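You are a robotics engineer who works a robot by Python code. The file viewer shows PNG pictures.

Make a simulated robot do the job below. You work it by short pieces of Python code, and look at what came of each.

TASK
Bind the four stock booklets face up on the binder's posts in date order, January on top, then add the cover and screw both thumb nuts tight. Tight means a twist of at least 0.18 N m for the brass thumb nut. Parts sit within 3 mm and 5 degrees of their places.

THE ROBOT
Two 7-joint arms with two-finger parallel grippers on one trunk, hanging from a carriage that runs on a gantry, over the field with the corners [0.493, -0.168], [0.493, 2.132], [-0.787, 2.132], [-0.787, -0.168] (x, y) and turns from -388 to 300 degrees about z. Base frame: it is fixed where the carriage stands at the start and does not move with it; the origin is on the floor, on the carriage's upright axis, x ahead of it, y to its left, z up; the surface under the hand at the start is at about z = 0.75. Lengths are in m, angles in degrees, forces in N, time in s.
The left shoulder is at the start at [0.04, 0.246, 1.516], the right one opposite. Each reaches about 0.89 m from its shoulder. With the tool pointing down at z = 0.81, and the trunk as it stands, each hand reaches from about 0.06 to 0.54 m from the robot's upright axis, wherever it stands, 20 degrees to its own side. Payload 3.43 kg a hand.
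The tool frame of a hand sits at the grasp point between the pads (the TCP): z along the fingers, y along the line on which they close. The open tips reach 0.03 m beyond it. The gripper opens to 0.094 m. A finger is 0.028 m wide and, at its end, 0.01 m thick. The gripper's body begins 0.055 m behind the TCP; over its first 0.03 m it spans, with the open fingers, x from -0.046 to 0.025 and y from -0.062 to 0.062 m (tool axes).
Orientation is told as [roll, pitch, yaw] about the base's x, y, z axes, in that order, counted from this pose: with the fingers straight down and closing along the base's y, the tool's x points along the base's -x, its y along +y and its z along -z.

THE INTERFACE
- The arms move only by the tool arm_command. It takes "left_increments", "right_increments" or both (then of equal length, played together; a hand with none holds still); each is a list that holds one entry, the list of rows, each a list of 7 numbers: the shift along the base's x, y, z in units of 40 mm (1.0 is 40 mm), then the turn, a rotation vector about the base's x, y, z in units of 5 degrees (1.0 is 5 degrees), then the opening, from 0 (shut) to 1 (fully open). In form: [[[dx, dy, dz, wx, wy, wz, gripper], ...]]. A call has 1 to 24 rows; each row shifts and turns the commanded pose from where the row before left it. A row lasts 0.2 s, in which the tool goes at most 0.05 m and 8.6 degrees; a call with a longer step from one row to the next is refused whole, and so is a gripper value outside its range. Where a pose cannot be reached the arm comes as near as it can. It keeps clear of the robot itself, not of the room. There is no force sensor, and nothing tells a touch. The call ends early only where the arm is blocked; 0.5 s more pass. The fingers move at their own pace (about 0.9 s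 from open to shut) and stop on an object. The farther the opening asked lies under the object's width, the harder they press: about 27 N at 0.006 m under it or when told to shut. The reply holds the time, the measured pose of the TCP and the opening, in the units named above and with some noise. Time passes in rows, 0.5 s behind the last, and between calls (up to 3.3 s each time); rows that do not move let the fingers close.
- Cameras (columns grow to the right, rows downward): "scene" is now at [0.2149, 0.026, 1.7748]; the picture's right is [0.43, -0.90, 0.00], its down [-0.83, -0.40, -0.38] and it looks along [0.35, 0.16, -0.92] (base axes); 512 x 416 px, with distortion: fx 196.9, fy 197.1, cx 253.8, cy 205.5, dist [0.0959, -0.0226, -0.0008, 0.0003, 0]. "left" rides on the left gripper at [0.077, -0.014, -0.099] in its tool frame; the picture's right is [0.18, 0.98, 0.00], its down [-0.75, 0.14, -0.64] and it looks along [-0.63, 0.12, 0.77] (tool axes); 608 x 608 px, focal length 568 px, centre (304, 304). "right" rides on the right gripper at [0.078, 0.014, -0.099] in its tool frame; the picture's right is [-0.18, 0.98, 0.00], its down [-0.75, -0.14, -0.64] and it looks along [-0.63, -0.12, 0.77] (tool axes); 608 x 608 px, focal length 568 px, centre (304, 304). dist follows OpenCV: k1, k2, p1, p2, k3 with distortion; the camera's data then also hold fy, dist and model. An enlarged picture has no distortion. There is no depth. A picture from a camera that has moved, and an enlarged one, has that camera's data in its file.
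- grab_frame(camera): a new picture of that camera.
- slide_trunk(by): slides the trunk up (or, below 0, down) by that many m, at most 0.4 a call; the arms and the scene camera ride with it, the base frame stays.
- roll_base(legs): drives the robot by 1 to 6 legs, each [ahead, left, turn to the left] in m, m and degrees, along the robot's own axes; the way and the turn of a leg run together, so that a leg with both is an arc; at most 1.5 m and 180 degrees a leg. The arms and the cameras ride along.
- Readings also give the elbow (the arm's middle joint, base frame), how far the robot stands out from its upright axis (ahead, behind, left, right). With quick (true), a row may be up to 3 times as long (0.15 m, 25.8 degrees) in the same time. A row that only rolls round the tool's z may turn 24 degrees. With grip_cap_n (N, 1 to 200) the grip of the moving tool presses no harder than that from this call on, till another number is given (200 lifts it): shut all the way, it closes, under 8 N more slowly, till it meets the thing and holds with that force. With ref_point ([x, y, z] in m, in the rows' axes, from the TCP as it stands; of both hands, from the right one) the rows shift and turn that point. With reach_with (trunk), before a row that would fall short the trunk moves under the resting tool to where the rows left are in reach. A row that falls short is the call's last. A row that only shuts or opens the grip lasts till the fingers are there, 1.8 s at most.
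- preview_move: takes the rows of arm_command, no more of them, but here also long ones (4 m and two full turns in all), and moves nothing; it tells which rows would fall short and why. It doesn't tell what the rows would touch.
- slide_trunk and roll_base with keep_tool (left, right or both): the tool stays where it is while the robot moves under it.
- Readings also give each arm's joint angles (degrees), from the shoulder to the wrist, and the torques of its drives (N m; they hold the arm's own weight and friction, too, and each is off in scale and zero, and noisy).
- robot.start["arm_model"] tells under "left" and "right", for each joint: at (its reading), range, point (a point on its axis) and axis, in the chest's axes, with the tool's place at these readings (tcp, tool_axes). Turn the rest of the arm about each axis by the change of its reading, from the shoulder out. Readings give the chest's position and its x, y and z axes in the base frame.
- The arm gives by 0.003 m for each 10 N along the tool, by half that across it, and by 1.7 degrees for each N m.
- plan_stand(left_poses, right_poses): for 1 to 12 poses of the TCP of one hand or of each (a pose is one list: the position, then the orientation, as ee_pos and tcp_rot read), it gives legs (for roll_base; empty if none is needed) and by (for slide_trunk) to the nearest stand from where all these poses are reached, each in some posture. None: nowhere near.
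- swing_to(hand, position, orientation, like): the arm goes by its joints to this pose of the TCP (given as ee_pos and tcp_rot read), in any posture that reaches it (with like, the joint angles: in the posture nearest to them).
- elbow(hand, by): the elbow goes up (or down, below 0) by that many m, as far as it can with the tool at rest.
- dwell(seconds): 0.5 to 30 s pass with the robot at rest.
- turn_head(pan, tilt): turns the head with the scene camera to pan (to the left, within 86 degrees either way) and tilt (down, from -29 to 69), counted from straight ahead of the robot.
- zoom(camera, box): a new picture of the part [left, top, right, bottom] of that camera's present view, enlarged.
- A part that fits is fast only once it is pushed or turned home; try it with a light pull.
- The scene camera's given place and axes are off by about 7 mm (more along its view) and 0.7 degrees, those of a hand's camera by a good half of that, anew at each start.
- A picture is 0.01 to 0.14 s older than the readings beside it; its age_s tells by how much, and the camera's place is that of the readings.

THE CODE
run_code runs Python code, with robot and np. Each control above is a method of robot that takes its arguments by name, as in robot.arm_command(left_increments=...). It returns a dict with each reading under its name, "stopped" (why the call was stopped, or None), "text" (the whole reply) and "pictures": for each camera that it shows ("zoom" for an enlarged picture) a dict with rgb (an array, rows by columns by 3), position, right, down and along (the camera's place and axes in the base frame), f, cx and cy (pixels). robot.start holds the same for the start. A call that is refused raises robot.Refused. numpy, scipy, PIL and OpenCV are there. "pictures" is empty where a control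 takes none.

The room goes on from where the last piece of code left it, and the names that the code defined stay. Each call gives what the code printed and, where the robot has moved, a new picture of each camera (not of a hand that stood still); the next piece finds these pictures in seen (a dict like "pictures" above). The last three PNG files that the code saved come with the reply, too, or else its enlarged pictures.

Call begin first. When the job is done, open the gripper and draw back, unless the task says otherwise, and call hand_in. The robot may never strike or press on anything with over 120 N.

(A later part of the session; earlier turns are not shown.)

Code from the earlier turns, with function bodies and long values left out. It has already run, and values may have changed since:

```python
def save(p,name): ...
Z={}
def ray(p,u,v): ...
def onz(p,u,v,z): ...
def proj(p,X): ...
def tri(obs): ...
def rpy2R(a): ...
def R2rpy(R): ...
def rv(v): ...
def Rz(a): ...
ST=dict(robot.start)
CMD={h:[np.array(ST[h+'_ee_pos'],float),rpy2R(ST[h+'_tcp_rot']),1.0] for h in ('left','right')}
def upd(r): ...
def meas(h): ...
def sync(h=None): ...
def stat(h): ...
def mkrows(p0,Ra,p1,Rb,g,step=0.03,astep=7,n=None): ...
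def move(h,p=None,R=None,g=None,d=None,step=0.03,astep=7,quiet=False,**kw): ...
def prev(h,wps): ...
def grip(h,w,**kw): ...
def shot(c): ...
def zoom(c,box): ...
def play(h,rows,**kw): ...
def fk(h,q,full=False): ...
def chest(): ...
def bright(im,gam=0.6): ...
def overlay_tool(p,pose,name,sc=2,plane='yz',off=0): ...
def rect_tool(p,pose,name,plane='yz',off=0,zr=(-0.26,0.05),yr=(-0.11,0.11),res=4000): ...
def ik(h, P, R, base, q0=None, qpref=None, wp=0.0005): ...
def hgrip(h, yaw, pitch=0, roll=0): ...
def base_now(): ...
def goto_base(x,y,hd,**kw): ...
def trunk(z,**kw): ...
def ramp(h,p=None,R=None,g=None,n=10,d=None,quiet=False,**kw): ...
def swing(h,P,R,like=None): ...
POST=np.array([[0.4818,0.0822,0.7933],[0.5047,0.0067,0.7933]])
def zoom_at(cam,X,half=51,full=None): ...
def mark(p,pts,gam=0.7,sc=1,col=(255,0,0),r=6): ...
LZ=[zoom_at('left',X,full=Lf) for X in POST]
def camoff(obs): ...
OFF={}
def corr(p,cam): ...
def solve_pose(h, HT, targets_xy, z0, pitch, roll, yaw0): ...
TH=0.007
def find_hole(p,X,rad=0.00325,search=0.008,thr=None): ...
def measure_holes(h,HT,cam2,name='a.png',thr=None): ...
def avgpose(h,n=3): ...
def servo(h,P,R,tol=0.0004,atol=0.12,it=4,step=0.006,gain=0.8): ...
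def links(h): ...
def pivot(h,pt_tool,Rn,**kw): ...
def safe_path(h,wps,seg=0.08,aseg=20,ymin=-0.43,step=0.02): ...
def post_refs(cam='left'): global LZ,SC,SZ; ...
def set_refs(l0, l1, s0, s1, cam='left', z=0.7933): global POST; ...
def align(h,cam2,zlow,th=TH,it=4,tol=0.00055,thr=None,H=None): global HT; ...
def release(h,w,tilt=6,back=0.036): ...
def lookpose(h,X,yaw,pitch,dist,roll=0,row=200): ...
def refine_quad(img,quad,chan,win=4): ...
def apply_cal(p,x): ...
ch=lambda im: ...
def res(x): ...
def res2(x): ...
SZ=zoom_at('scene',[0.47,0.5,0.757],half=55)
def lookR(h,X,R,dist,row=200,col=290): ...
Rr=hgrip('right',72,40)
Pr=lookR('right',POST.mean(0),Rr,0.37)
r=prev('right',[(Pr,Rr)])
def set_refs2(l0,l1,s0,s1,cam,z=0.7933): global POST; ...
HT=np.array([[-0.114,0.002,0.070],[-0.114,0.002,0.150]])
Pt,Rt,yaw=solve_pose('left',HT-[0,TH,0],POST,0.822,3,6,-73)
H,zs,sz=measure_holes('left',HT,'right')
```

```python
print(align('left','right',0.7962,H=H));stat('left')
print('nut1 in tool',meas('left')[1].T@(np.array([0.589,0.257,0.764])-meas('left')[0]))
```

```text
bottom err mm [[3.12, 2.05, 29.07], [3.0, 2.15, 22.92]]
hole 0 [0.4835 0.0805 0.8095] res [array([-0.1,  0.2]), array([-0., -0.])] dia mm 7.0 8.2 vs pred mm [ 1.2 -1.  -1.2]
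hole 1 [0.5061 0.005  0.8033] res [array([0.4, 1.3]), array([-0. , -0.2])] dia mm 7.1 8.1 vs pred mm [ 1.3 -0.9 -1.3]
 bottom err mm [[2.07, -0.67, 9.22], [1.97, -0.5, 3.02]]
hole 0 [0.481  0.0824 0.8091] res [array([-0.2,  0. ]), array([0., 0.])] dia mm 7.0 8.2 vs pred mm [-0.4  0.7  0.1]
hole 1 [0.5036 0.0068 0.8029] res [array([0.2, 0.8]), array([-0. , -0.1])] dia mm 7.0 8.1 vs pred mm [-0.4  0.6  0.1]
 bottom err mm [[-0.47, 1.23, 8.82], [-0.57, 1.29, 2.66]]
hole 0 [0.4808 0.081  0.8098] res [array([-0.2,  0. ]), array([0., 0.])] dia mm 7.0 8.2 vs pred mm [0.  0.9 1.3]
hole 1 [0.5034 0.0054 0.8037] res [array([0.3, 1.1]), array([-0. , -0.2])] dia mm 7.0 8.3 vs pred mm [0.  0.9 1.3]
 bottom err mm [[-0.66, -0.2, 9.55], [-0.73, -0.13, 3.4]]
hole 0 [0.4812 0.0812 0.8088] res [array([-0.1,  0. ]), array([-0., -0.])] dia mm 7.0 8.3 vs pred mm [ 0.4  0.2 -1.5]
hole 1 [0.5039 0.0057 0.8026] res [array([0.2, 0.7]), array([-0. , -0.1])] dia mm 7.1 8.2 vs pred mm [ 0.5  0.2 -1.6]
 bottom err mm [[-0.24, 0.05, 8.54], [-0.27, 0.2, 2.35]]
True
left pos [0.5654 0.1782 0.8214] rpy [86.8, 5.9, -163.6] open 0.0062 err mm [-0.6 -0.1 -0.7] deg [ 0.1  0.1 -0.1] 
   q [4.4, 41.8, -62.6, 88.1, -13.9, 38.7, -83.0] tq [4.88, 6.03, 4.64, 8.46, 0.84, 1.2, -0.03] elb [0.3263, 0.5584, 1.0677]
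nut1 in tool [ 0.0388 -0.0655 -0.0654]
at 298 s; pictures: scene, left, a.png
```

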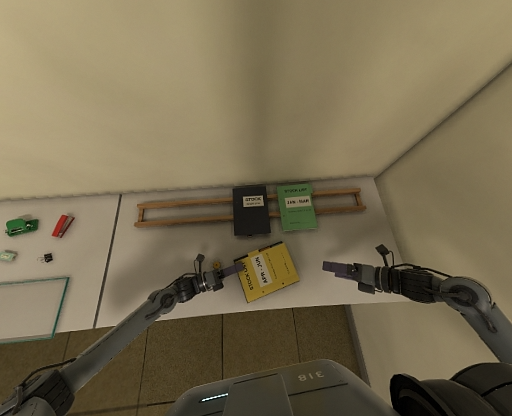

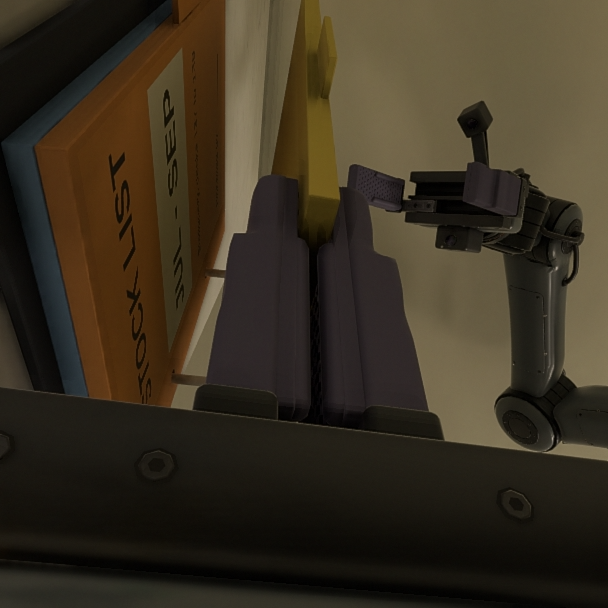

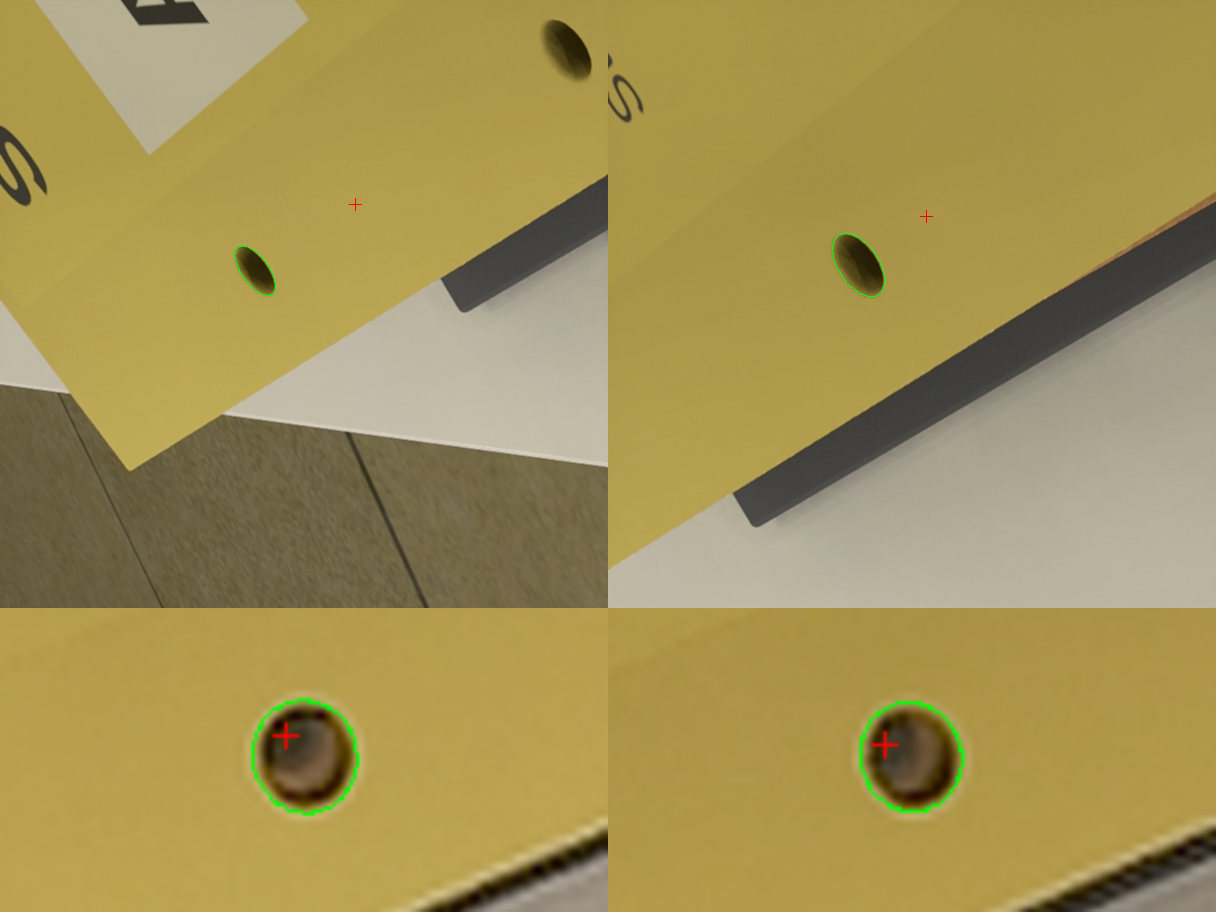

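```python
move('left',d=[0,0,-0.007],step=0.002)
P,R=avgpose('left',1);H,zs,sz=measure_holes('left',HT,'right')
print([np.round((H[i]-R@[0,TH,0]-POST[i])*1e3,2) for i in range(2)])
if H[1][2]<0.7978:
    move('left',d=[0,0,-0.0085],step=0.002)
    P,R=avgpose('left',1);H,zs,sz=measure_holes('left',HT,'right')
```

```text
left pos [0.565  0.1779 0.8135] rpy [86.8, 5.9, -163.6] open 0.0062 err mm [-1.  -0.4 -1.6] deg [ 0.1  0.1 -0.1] 
   q [4.7, 40.9, -63.1, 86.4, -14.0, 39.5, -83.5] tq [5.04, 5.31, 4.24, 8.11, 0.87, 1.32, -0.03] elb [0.3266, 0.5535, 1.0647]
hole 0 [0.481  0.0805 0.8019] res [array([-0.2,  0. ]), array([-0.,  0.])] dia mm 7.0 8.3 vs pred mm [ 0.2 -0.4  0.9]
hole 1 [0.5037 0.005  0.7957] res [array([-0. ,  0.4]), array([-0., -0.])] dia mm 7.0 8.3 vs pred mm [ 0.3 -0.4  1. ]
[array([-0.41, -0.61,  1.62]), array([-0.39, -0.55, -4.51])]
left pos [0.5651 0.1783 0.8059] rpy [86.8, 5.9, -163.6] open 0.0062 err mm [-0.9  0.  -0.7] deg [ 0.1  0.1 -0.1] 
   q [5.2, 40.0, -63.6, 84.2, -14.1, 40.7, -84.0] tq [4.8, 4.9, 3.96, 8.16, 0.86, 1.26, -0.03] elb [0.3287, 0.5505, 1.0635]
hole 0 [0.4818 0.0806 0.7934] res [array([-0. ,  0.1]), array([-0., -0.])] dia mm 7.2 8.3 vs pred mm [ 1.  -0.5  0.1]
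hole 1 [0.5048 0.0056 0.7888] res [array([1.5, 3.2]), array([-0.2, -0.6])] dia mm 9.0 8.6 vs pred mm [ 1.3 -0.1  1.6]
at 301 s; pictures: scene, left, a.png
```

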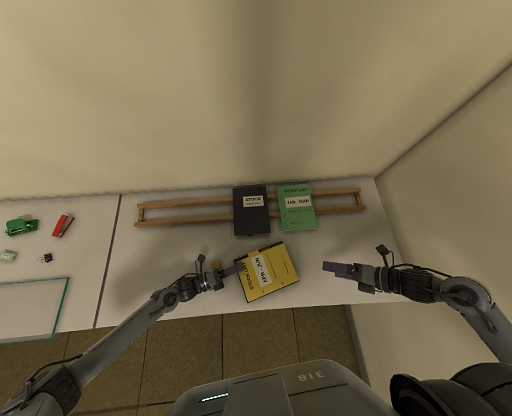

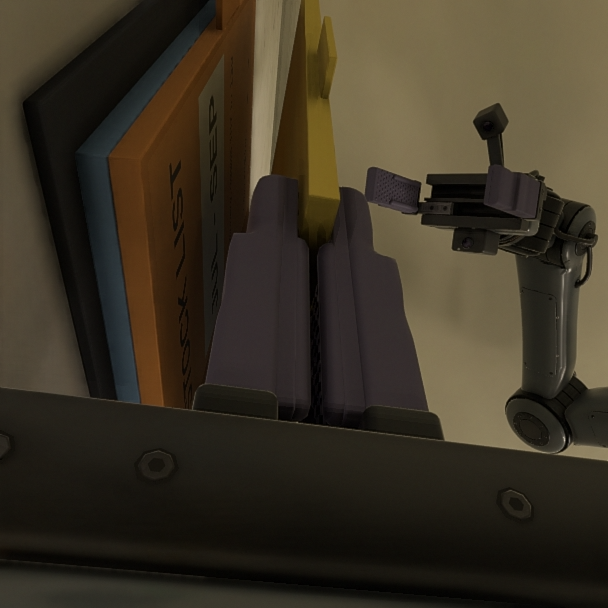

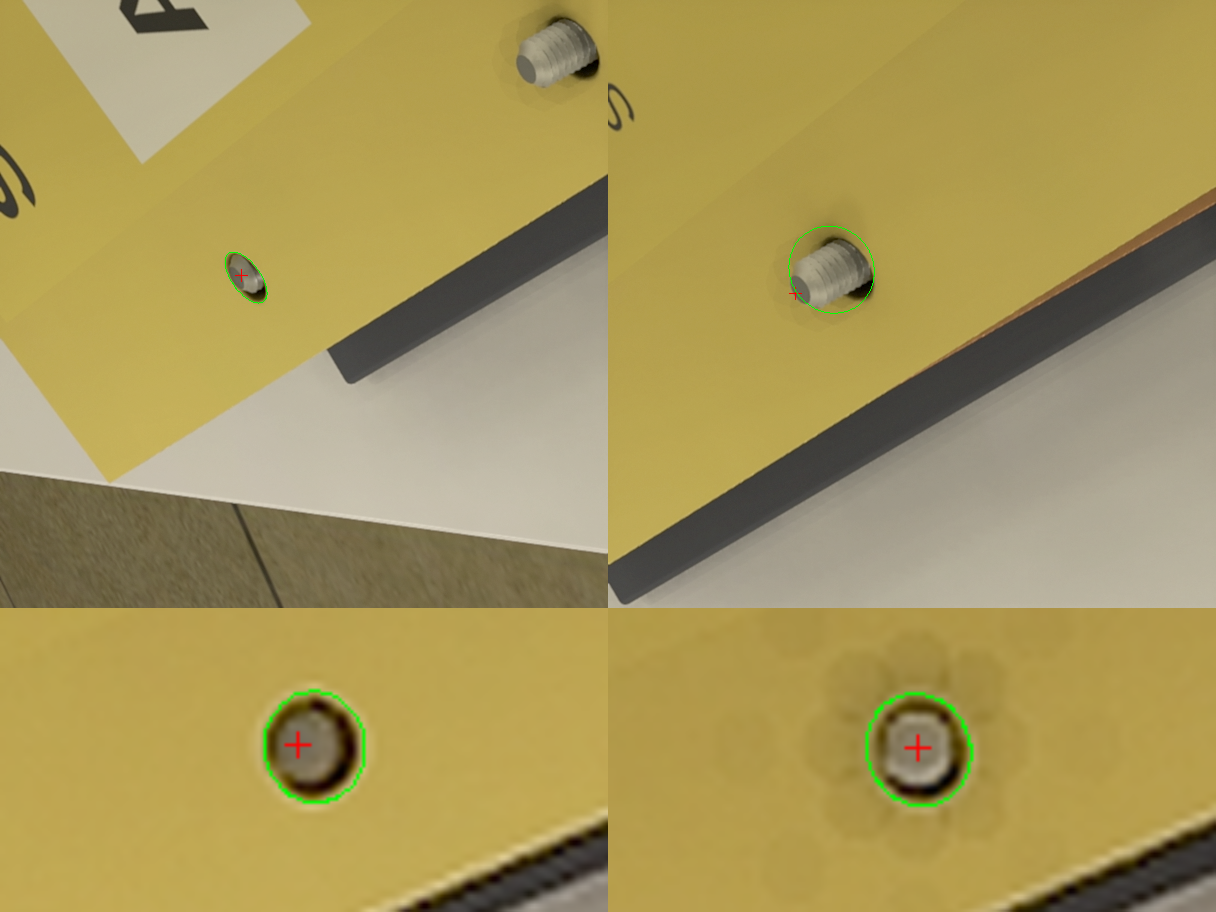

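```python
release('left',0.044)
move('left',d=[0,0,0.08],step=0.015)
```

```text
left pos [0.565  0.1782 0.8059] rpy [86.8, 5.9, -163.5] open 0.0445 err mm [-1.  -0.1 -0.7] deg [0.1 0.1 0. ] 
   q [5.1, 40.0, -63.6, 84.3, -14.0, 40.6, -84.0] tq [4.77, 6.4, 4.36, 8.2, 0.76, 0.85, -0.09] elb [0.3287, 0.5505, 1.0635]
left pos [0.5557 0.2099 0.8091] rpy [81.2, 5.8, -163.9] open 0.0445 err mm [-0.9  0.7 -0.3] deg [-0.3  0.1  0.2] 
   q [3.6, 46.1, -62.6, 90.1, -14.1, 35.7, -82.6] tq [4.84, 7.34, 4.17, 7.43, 0.76, 0.85, -0.11] elb [0.3181, 0.5776, 1.0865]
left pos [0.5553 0.2103 0.8876] rpy [81.2, 5.8, -163.9] open 0.0445 err mm [-1.3  1.1 -1.8] deg [-0.3  0.1  0.2] 
   q [1.2, 54.7, -58.4, 107.1, -12.8, 27.9, -76.6] tq [4.07, 9.12, 4.84, 7.71, 1.1, 0.83, -0.13] elb [0.3024, 0.6132, 1.1204]
at 312 s; pictures: scene, left, a.png, b.png
```

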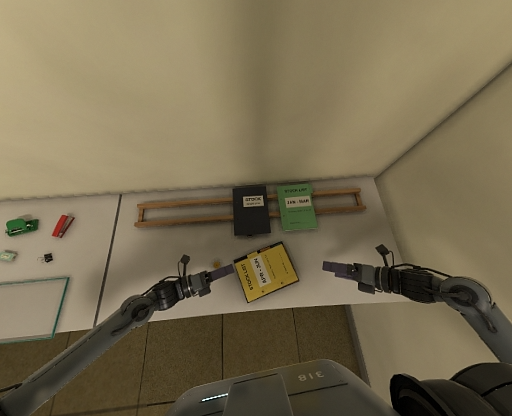

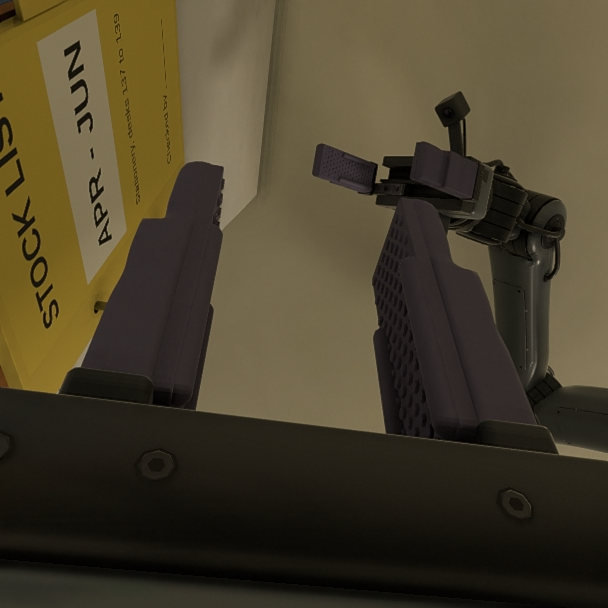

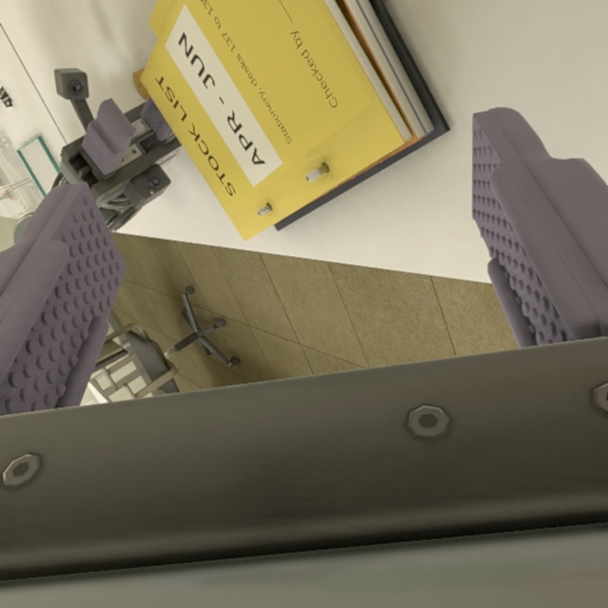

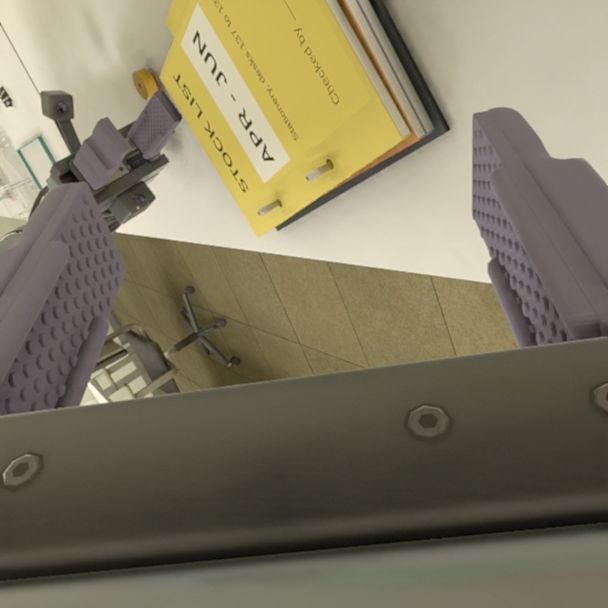

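```python
move('left',d=[0,0.03,0.04],g=1.0,step=0.02,quiet=True)
goto_base(0.19,0.12,5.7)
print('green',[onz(Z[2],u/2,v/2,0.787) for u,v in [(225,101),(511,204),(386,565),(89,447)]])
wps=[([0.58,-0.15,0.90],hgrip('right',30,20)),([0.66,-0.149,0.86],hgrip('right',1,10))]
r=prev('right',wps+[([0.706,-0.149,0.808],hgrip('right',1,10))])
CMD['right'][2]=0.66
ok=safe_path('right',wps,ymin=-0.42)
RB=shot('right')
if ok:
    move('right',p=[0.664,-0.148,0.811],step=0.012)
    RC=shot('right');save(RB,'a.png')
```

```text
['robot x, y, heading: [0.1891, 0.117, 5.6]', 'stands out: [0.355, 0.218, 0.615, 0.56]']
green [array([ 0.9109, -0.023 ,  0.787 ]), array([ 0.9151, -0.1703,  0.787 ]), array([ 0.7051, -0.1713,  0.787 ]), array([ 0.7022, -0.0264,  0.787 ])]
every row is in reach
right pos [ 0.6601 -0.1481  0.8618] rpy [-80.1, 0.1, 90.7] open 0.0621 err mm [0.1 0.9 1.8] deg [-0.1 -0.1 -0.3] 
   q [-24.7, -3.5, 11.2, 100.0, -7.1, 5.1, -90.4] tq [1.49, 0.83, 0.51, 8.95, -0.09, 0.99, 0.23] elb [0.133, -0.122, 1.0178]
right pos [ 0.665  -0.1485  0.8116] rpy [-80.1, 0.1, 90.7] open 0.0621 err mm [ 1.  -0.5  0.6] deg [-0.1 -0.1 -0.3] 
   q [-20.8, -3.0, 11.4, 88.6, -7.3, 12.4, -91.6] tq [2.96, 1.32, 0.13, 7.84, -0.11, 0.98, 0.21] elb [0.1542, -0.1236, 1.0093]
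at 323 s; pictures: scene, right, left, a.png
```

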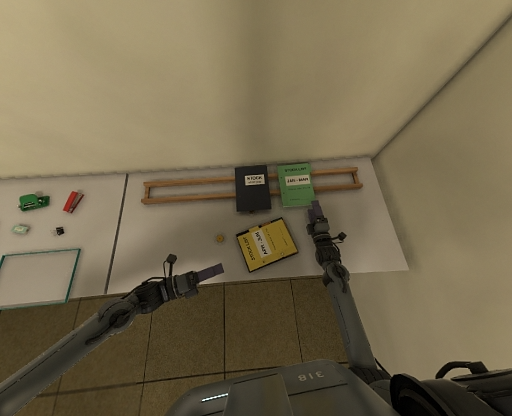

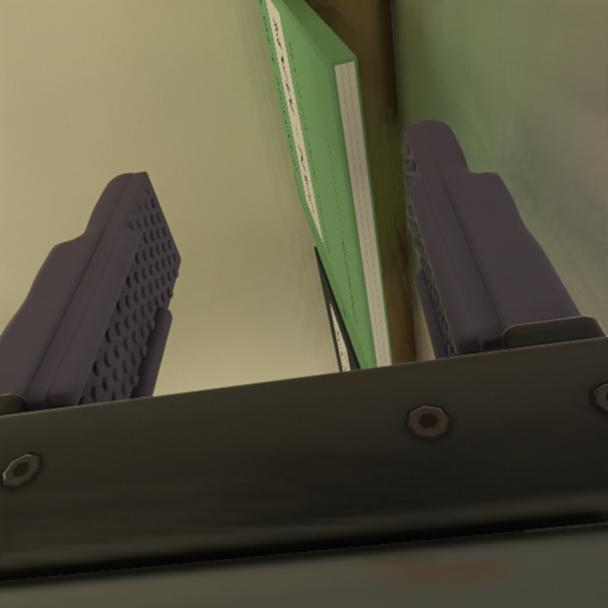

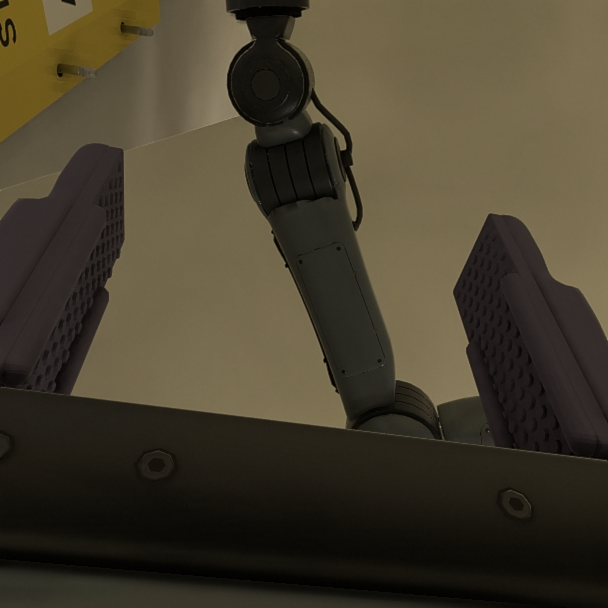

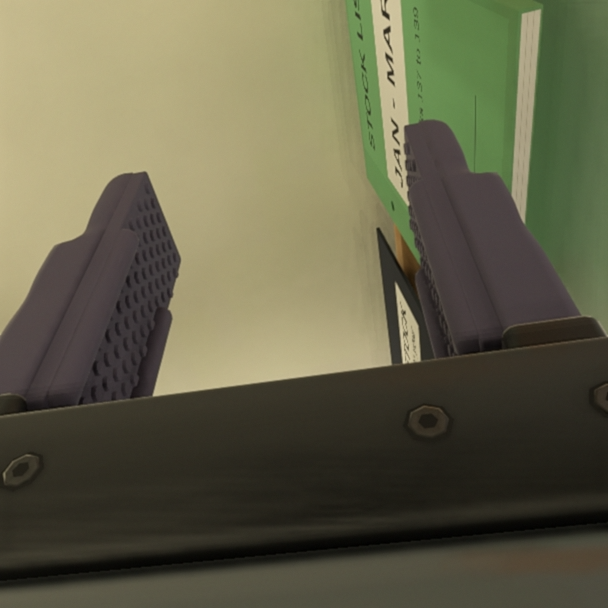

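```python
X1,res_=tri([(RB,520,13),(RC,333,66)]);print(X1,res_)
tgt=np.array([X1[0]-0.0055,X1[1]+0.026,0.8066]);print(tgt)
if abs(tgt[0]-0.705)<0.004 and abs(tgt[1]+0.150)<0.005:
    P,R=servo('right',tgt-[0.036,0,0],hgrip('right',1,10),it=2)
    move('right',d=tgt-P,step=0.008)
    save(shot('right'),'a.png')
    ramp('right',d=[0.001,0,0.008],R=rv([0,-2,0])@CMD['right'][1],g=0.2,n=10)
    ramp('right',g=0.0,n=5)
    move('right',d=[-0.005,0,0.03],step=0.008)
```

```text
[ 0.7123 -0.1781  0.7891] [array([-0.,  0.]), array([ 0. , -0.1])]
[ 0.7068 -0.1521  0.8066]
servo 1 err mm [-0.18 -0.39  0.9 ] deg [0.1 0.2 0.2] cmd-meas [-0.7  1.1 -2.2]
right pos [ 0.7084 -0.1502  0.8063] rpy [-79.8, 0.0, 91.2] open 0.0621 err mm [2.2 0.8 1.9] deg [-0.   0.3  0.1] 
   q [-13.9, -1.1, 10.9, 82.3, -6.8, 11.4, -91.0] tq [4.88, 1.63, 0.44, 8.42, -0.19, 0.87, 0.34] elb [0.2005, -0.1289, 1.0007]
right pos [ 0.7058 -0.1508  0.8129] rpy [-81.8, 0.2, 91.0] open 0.0192 err mm [-1.4  0.2  0.5] deg [-0.2  0.3 -0.1] 
   q [-14.2, -1.1, 10.8, 82.6, -6.7, 13.5, -91.1] tq [5.28, 1.94, 0.18, 8.35, -0.18, 0.98, 0.25] elb [0.1957, -0.1307, 1.0016]
right pos [ 0.7054 -0.1506  0.8128] rpy [-81.3, 0.3, 91.0] open 0.0068 err mm [-1.8  0.4  0.4] deg [-0.3  0.8 -0.1] 
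   q [-14.3, -1.1, 10.8, 83.0, -6.6, 12.8, -91.2] tq [5.43, 1.78, 0.55, 9.21, -0.26, 1.48, 0.34] elb [0.1929, -0.1287, 1.0018]
right pos [ 0.7025 -0.1513  0.8427] rpy [-81.6, 0.0, 91.0] open 0.0068 err mm [ 0.3 -0.3  0.3] deg [ 0.   0.5 -0.1] 
   q [-17.0, -2.4, 11.8, 90.4, -7.7, 8.3, -91.1] tq [5.87, 1.28, 0.26, 9.35, -0.16, 1.62, 0.33] elb [0.1789, -0.1247, 1.0046]
at 333 s; pictures: scene, right, a.png
```

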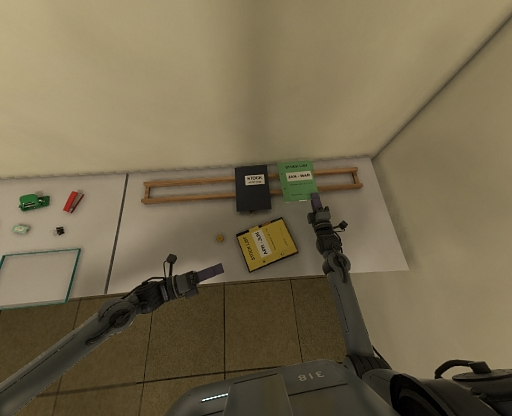

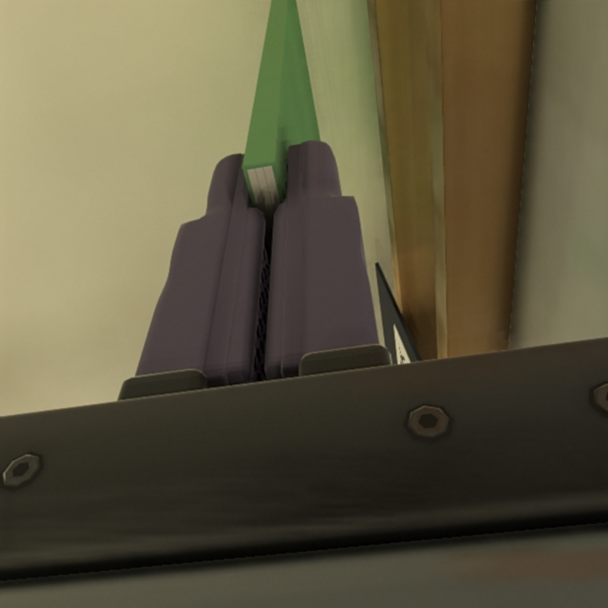

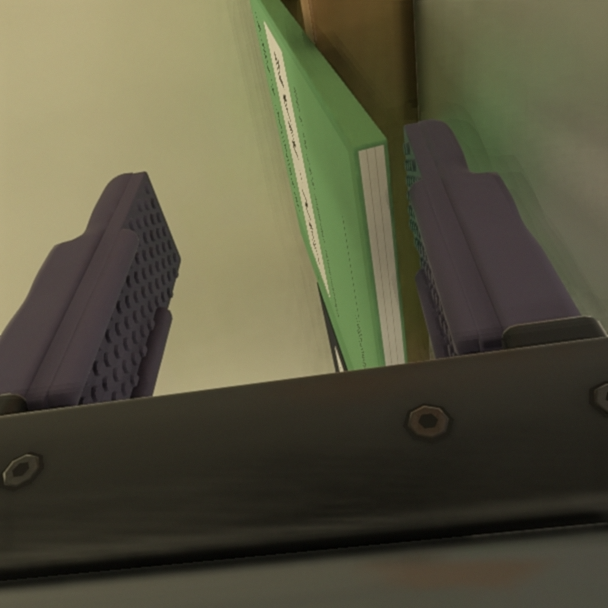

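```python
bx,by,_,bh=base_now();B=np.array([bx,by,0])
wps=[([0.66,-0.15,0.91],hgrip('right',2,3)),(B+Rz(bh)@[0.31,-0.26,0.92],hgrip('right',bh+60,0))]
prev('right',wps)
ok=safe_path('right',wps,ymin=-0.43)
if ok:
    goto_base(*base_now()[:2],45);goto_base(0.30,0.05,45);stat('right');stat('left')
    r=upd(robot.turn_head(pan=-50,tilt=69))
    Rl=hgrip('left',-35,38);Pl=lookR('left',POST.mean(0),Rl,0.40,col=310);print(Pl)
    print(ik('left',Pl,Rl,base_now(),q0=ST['left_joint angles']));prev('left',[(Pl,Rl)])
```

```text
every row is in reach
right pos [ 0.5225 -0.1123  0.9211] rpy [-90.1, 0.1, 155.2] open 0.0068 err mm [-0.1 -0.8  1.1] deg [ 0.  -0.1 -0.4] 
   q [-31.6, 37.9, 5.8, 99.3, -48.9, 42.1, -83.8] tq [1.43, 7.92, 6.35, 6.52, 0.16, 1.35, 0.39] elb [0.1566, -0.3474, 1.0945]
['robot x, y, heading: [0.186, 0.1181, 44.5]', 'stands out: [0.356, 0.144, 0.615, 0.538]']
['robot x, y, heading: [0.2967, 0.0482, 44.5]', 'stands out: [0.356, 0.144, 0.616, 0.537]']
right pos [0.705  0.0841 0.9204] rpy [-90.2, 0.0, -165.7] open 0.0068 err mm [0. 0. 0.] deg [0. 0. 0.] 
   q [-31.7, 37.9, 5.9, 99.3, -48.8, 42.1, -83.8] tq [1.06, 8.07, 5.92, 6.44, 0.09, 1.42, 0.34] elb [0.5679, -0.3275, 1.0947]
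left pos [0.4168 0.3222 0.927 ] rpy [80.9, 5.9, -124.9] open 0.0937 err mm [0. 0. 0.] deg [0. 0. 0.] 
   q [-0.4, 62.5, -55.1, 114.2, -11.3, 28.4, -72.2] tq [4.06, 11.73, 5.56, 7.61, 1.23, 0.74, -0.09] elb [-0.0351, 0.4682, 1.1555]
[0.3852 0.2608 0.9253]
(array([  2.4524,  66.3937, -59.58  , 134.3551, -20.7882, -13.9946, -61.7971]), np.float64(5.170278642675363e-05), array([[ 0.204 ,  0.1997,  1.3374],
       [ 0.1529,  0.2517,  1.3374],
       [ 0.0889,  0.3194,  1.2967],
       [-0.0409,  0.4814,  1.1778],
       [ 0.2102,  0.3942,  1.0759],
       [ 0.2625,  0.3467,  1.0423],
       [ 0.298 ,  0.3218,  1.0085]]))
every row is in reach
at 345 s; pictures: scene, right, left
```

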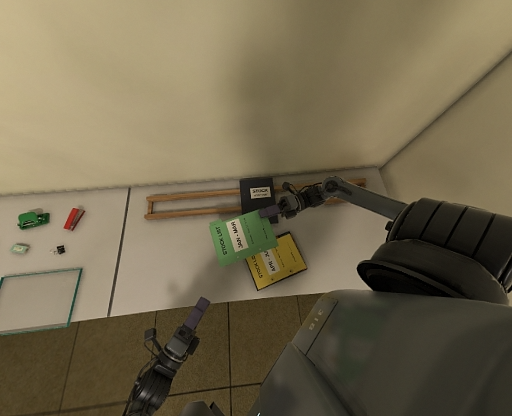

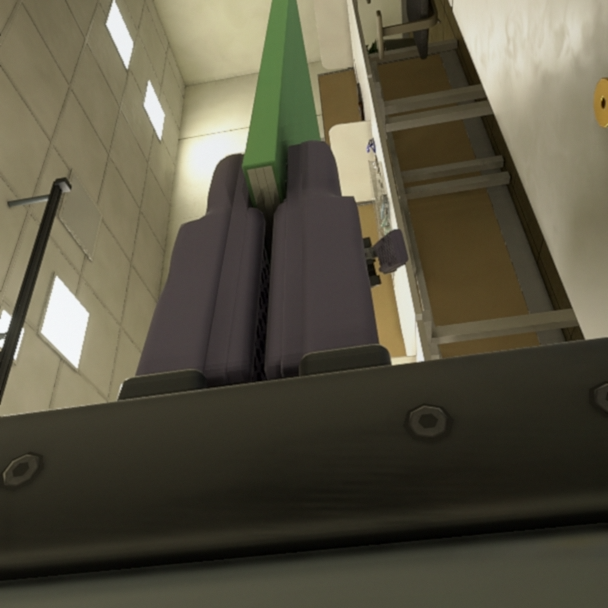

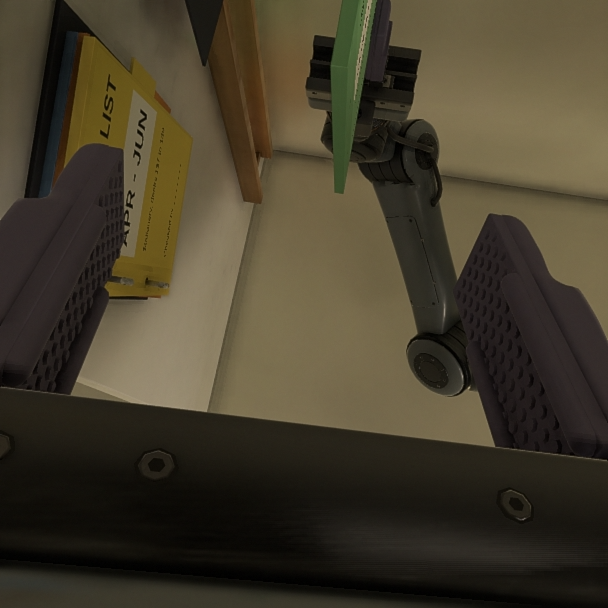

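```python
ok=safe_path('left',[(Pl,Rl)],aseg=15)
post_refs('left')
```

```text
left pos [0.3856 0.2595 0.9251] rpy [51.8, 0.1, -124.9] open 0.0937 err mm [ 0.4 -1.3 -0.2] deg [0.2 0.1 0.1] 
   q [0.3, 66.2, -57.5, 134.4, -21.4, -14.1, -62.4] tq [3.47, 9.9, 4.17, 8.66, 1.11, 0.53, -0.04] elb [-0.045, 0.477, 1.177]
at 347 s; pictures: scene, left, a.png
```

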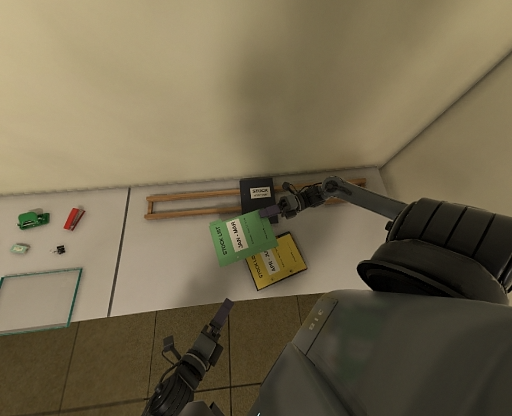

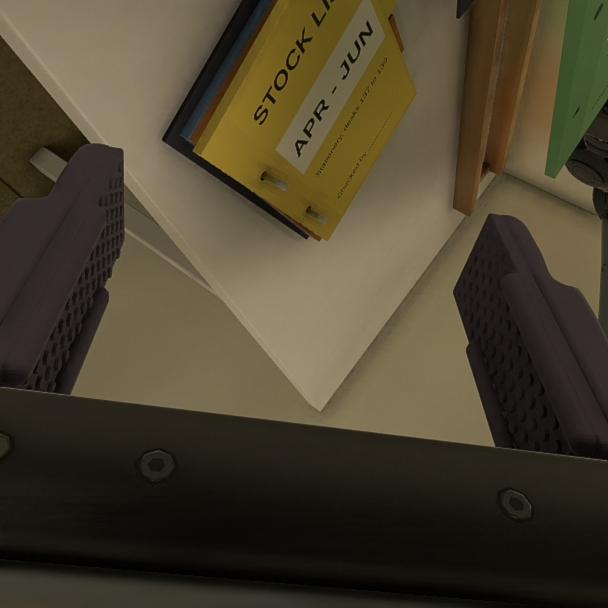

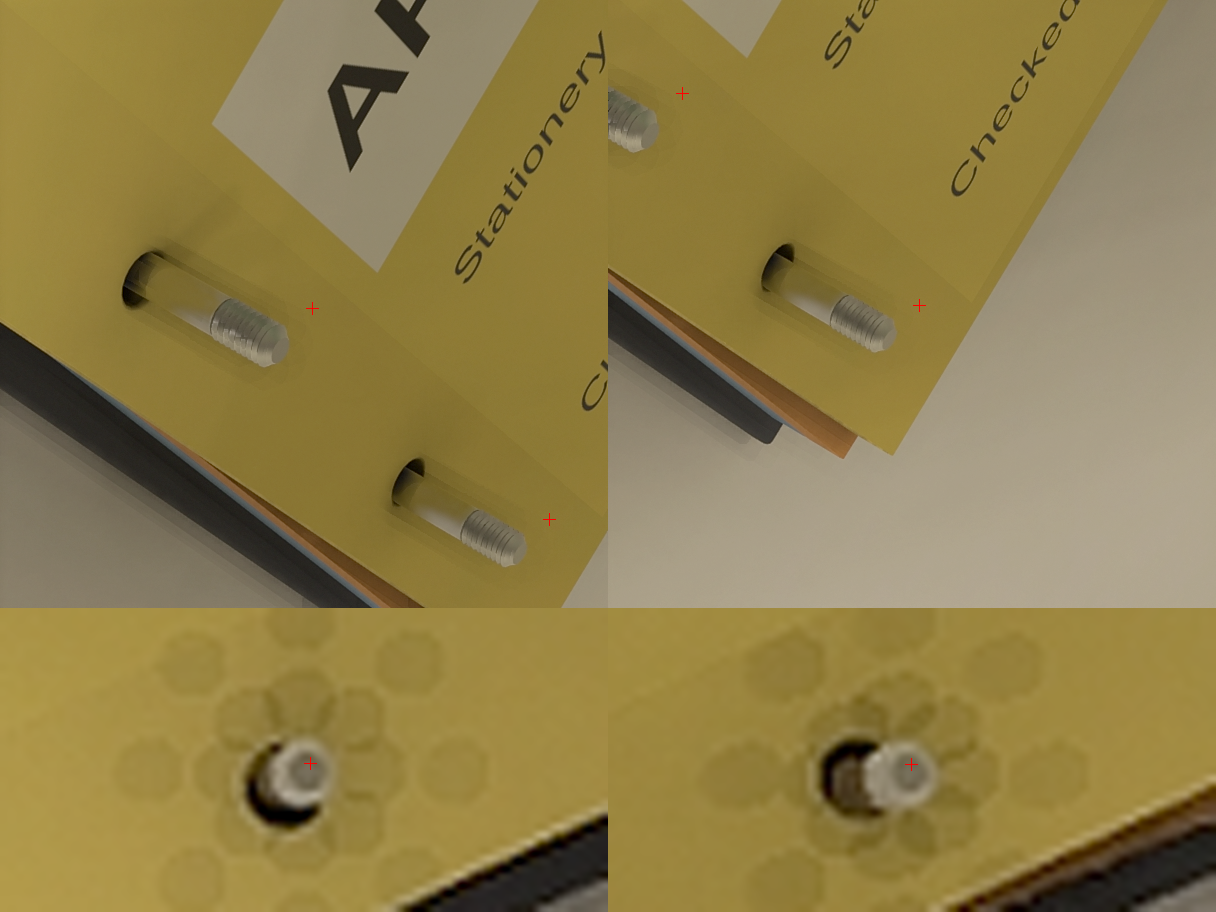

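```python
set_refs2((280,351),(888.5,338.5),(305,771),(908,773),'left')
HT=np.array([[-0.112,-0.002,0.151],[-0.112,-0.002,0.071]])
Pt,Rt,yaw=solve_pose('right',HT+[0,TH,0],POST,0.820,3,6,107);print(Pt,yaw)
ok=safe_path('right',[(Pt+[0,0,0.03],Rt),(Pt,Rt)],step=0.012)
P,R=avgpose('right')
H,zs,sz=measure_holes('right',HT,'left')
if ok and all(h is not None for h in H): print(align('right','left',0.7965,H=H));stat('right')
```

```text
[[0.4821 0.0818 0.7933]
 [0.5046 0.0061 0.7933]] 0.07901311215233302 [[ 1.1642 -0.4381  0.0509]
 [ 1.3063 -0.3127  0.1073]] [[5.115  1.9242 0.245 ]
 [5.02   1.6245 0.6172]]
[ 0.631  -0.0299  0.8404] 106.56492667823717
right pos [ 0.6307 -0.0318  0.8393] rpy [-86.8, 6.0, -163.3] open 0.0068 err mm [-0.3 -1.9 -1.1] deg [-0.2 -0.1 -0.2] 
   q [-41.9, 44.2, -3.6, 88.1, -46.8, 55.3, -107.3] tq [-1.83, 8.45, 4.31, 4.18, -0.58, 1.42, 0.29] elb [0.5674, -0.3643, 1.1355]
hole 0 [0.4813 0.0811 0.8215] res [array([-0.3,  0.4]), array([-0., -0.])] dia mm 6.9 8.1 vs pred mm [-0.4 -0.1  0.1]
hole 1 [0.5033 0.0055 0.826 ] res [array([-0.4,  0.6]), array([-0. , -0.1])] dia mm 6.8 8.1 vs pred mm [-0.8  0.9  0.2]
 bottom err mm [[-0.0, -0.83, 21.21], [-0.57, -0.72, 25.8]]
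hole 0 [0.4812 0.0816 0.8028] res [array([-0.1,  0.3]), array([-0., -0.])] dia mm 6.9 8.3 vs pred mm [ 0.9 -0.8  1.6]
hole 1 [0.5039 0.0062 0.8072] res [array([-0.,  0.]), array([0., 0.])] dia mm 6.8 8.2 vs pred mm [ 0.9 -0.8  1.5]
 bottom err mm [[-0.07, -0.37, 2.6], [0.09, -0.02, 6.97]]
True
right pos [ 0.631  -0.0289  0.8196] rpy [-86.9, 6.3, -162.8] open 0.0068 err mm [-0.6 -0.4 -2.8] deg [ 0.  -0.3  0.1] 
   q [-37.3, 44.6, -8.7, 83.2, -46.8, 57.2, -109.5] tq [-1.93, 8.98, 4.5, 4.0, -0.78, 1.46, 0.35] elb [0.579, -0.3543, 1.1234]
at 357 s; pictures: scene, right, a.png
```

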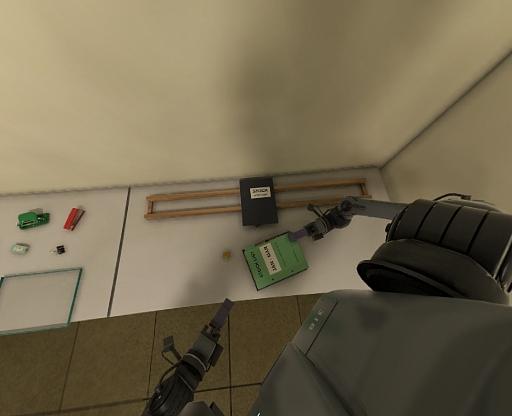

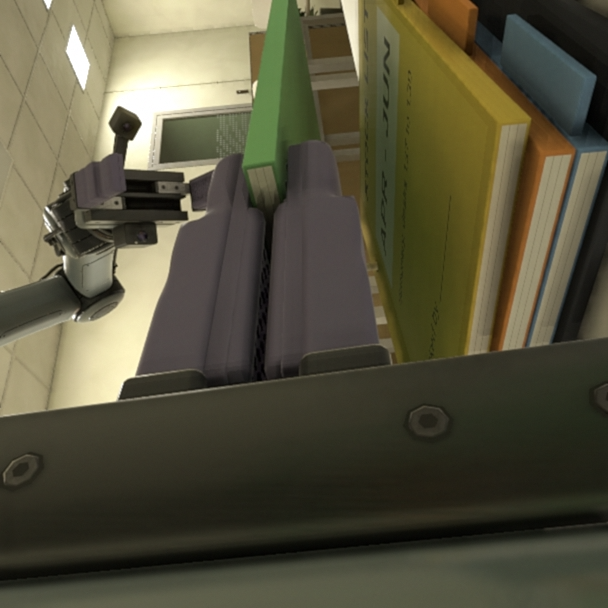

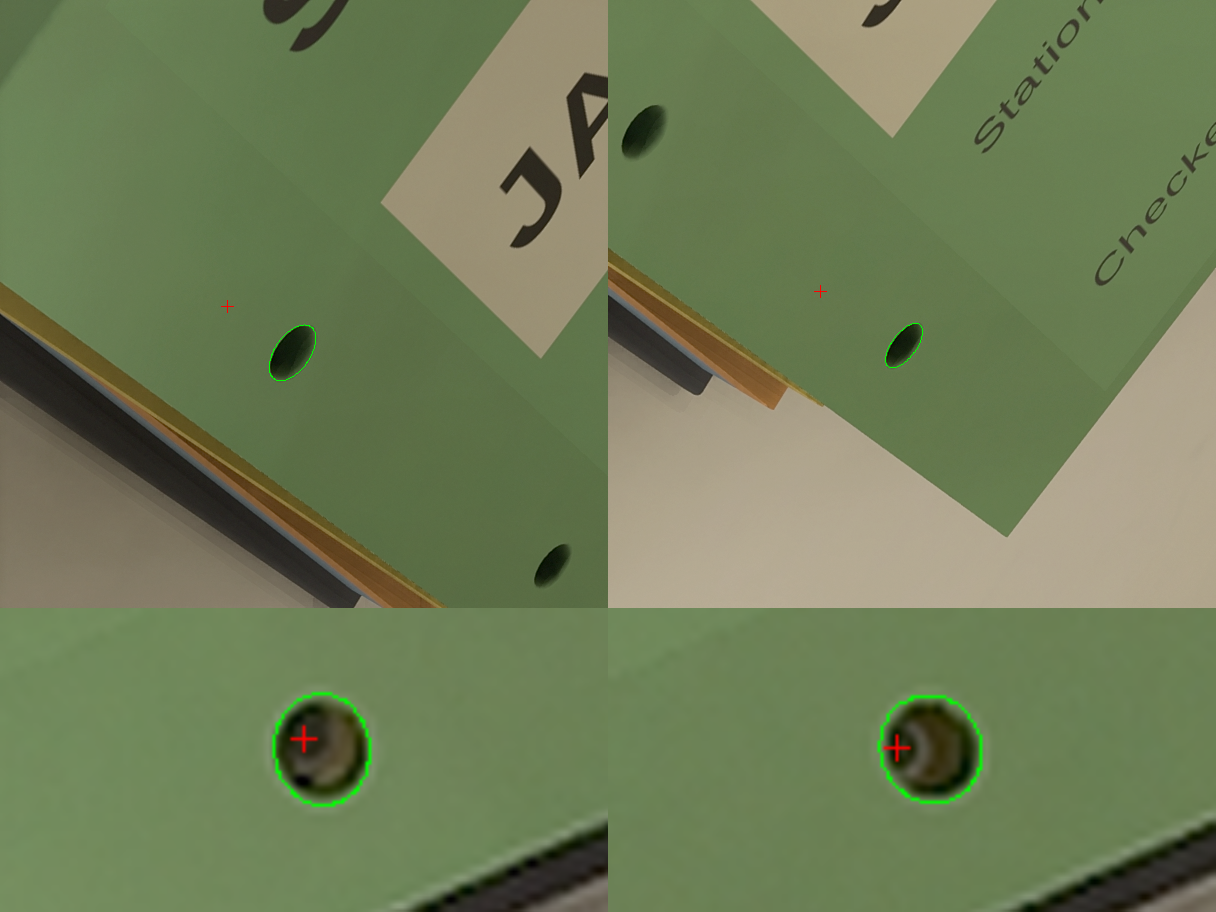

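```python
move('right',d=[0,0,-0.007],step=0.002)
P,R=avgpose('right',1);H,zs,sz=measure_holes('right',HT,'left')
print([np.round((H[i]+R@[0,TH,0]-POST[i])*1e3,2) for i in range(2)])
if H[0][2]<0.7980:
    move('right',d=[0,0,0.7885-H[0][2]],step=0.002)
    P,R=avgpose('right',1);H,zs,sz=measure_holes('right',HT,'left')
```

```text
right pos [ 0.632  -0.0288  0.8161] rpy [-86.9, 6.3, -162.8] open 0.0068 err mm [ 0.4 -0.3  0.7] deg [ 0.  -0.3  0.1] 
   q [-35.8, 44.6, -10.5, 81.3, -46.7, 58.0, -110.2] tq [-1.13, 8.68, 4.33, 3.5, -0.73, 1.53, 0.27] elb [0.5815, -0.352, 1.1222]
hole 0 [0.4817 0.0814 0.7962] res [array([ 0.2, -0.1]), array([0. , 0.1])] dia mm 6.9 8.2 vs pred mm [-0.3 -0.3 -3.2]
hole 1 [0.5044 0.0058 0.8005] res [array([0.1, 0.2]), array([0., 0.])] dia mm 6.8 7.9 vs pred mm [-0.3 -0.5 -3.3]
[array([ 0.44, -0.54, -4.05]), array([ 0.62, -0.43,  0.27])]
right pos [ 0.632  -0.0293  0.8066] rpy [-87.0, 6.2, -162.8] open 0.0068 err mm [ 0.4 -0.8 -1.1] deg [ 0.1 -0.2  0.1] 
   q [-34.0, 44.6, -12.5, 79.2, -46.7, 58.9, -110.9] tq [-2.07, 8.83, 4.48, 4.11, -0.69, 1.36, 0.28] elb [0.5863, -0.3444, 1.1163]
hole 0 [0.4824 0.0814 0.7899] res [array([-0.6,  1.3]), array([-0.1, -0.2])] dia mm 8.5 8.4 vs pred mm [ 0.2  0.4 -0.1]
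hole 1 [0.5048 0.0057 0.7932] res [array([-0.1,  0.3]), array([-0., -0.])] dia mm 6.9 8.1 vs pred mm [-0.   0.  -1.1]
at 361 s; pictures: scene, right, a.png
```

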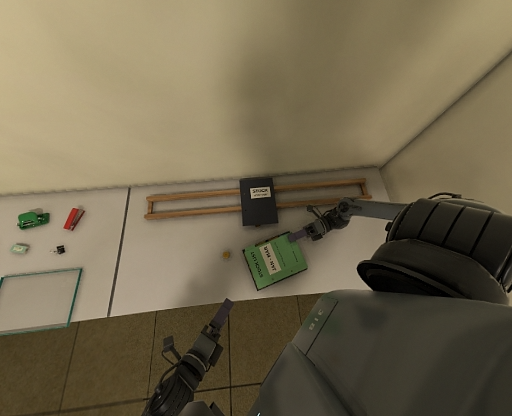

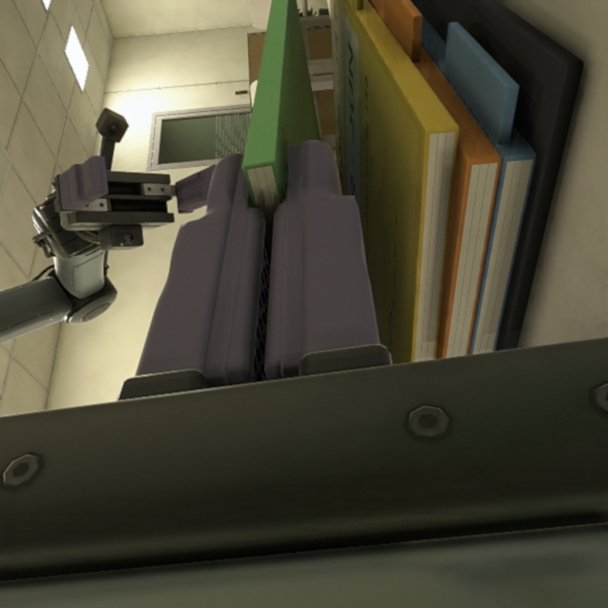

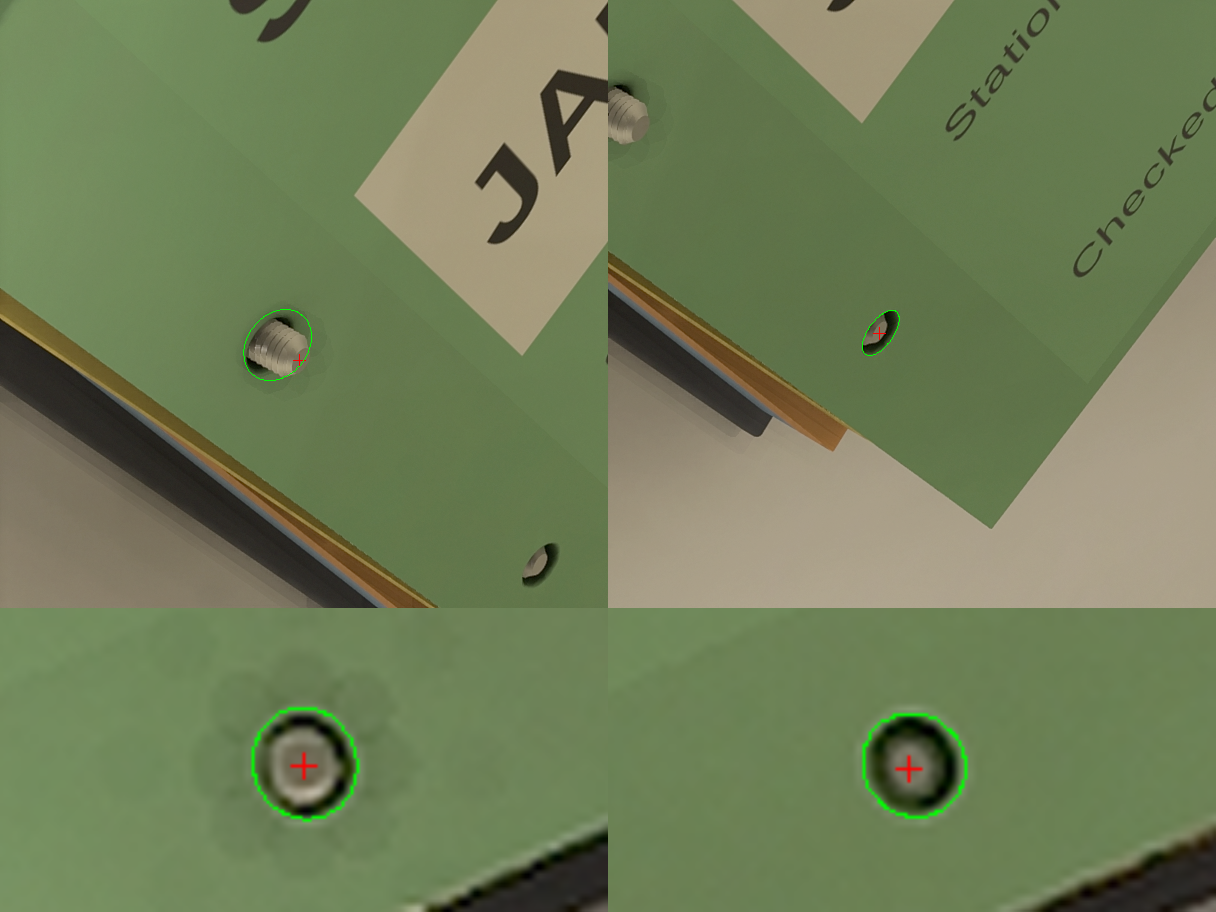

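```python
release('right',0.032,tilt=2)
move('right',d=[0,0,0.08],step=0.015)
z=zoom_at('left',POST.mean(0)+[0.02,0.02,-0.01],half=130);save(bright(z['rgb'],0.7),'a.png')
SZ=zoom_at('scene',[0.62,0.06,0.78],half=60);save(mark(corr(SZ,'scene'),POST,sc=2),'b.png')
```

```text
right pos [ 0.6317 -0.0294  0.8065] rpy [-87.1, 5.9, -162.9] open 0.03 err mm [ 0.1 -0.9 -1.2] deg [ 0.1  0.1 -0. ] 
   q [-34.0, 44.5, -12.6, 79.1, -46.7, 59.0, -110.8] tq [-1.23, 8.97, 4.34, 3.42, -0.62, 1.17, 0.27] elb [0.5834, -0.3427, 1.1193]
right pos [ 0.6423 -0.064   0.8075] rpy [-84.9, 6.3, -162.7] open 0.0317 err mm [ 0.6 -2.  -1.1] deg [ 0.  -0.3 -0.1] 
   q [-36.9, 47.7, -11.3, 78.4, -46.1, 61.3, -111.2] tq [-1.92, 10.02, 3.87, 2.5, -0.57, 0.94, 0.22] elb [0.5915, -0.3557, 1.1316]
right pos [ 0.6421 -0.0636  0.8878] rpy [-84.9, 6.2, -162.8] open 0.0317 err mm [ 0.4 -1.6 -0.8] deg [-0.  -0.2 -0.2] 
   q [-54.1, 46.3, 9.6, 97.2, -48.0, 55.0, -103.8] tq [-2.94, 6.86, 4.69, 3.44, -0.4, 1.03, 0.21] elb [0.5558, -0.3962, 1.1786]
at 370 s; pictures: scene, right, a.png, b.png
```

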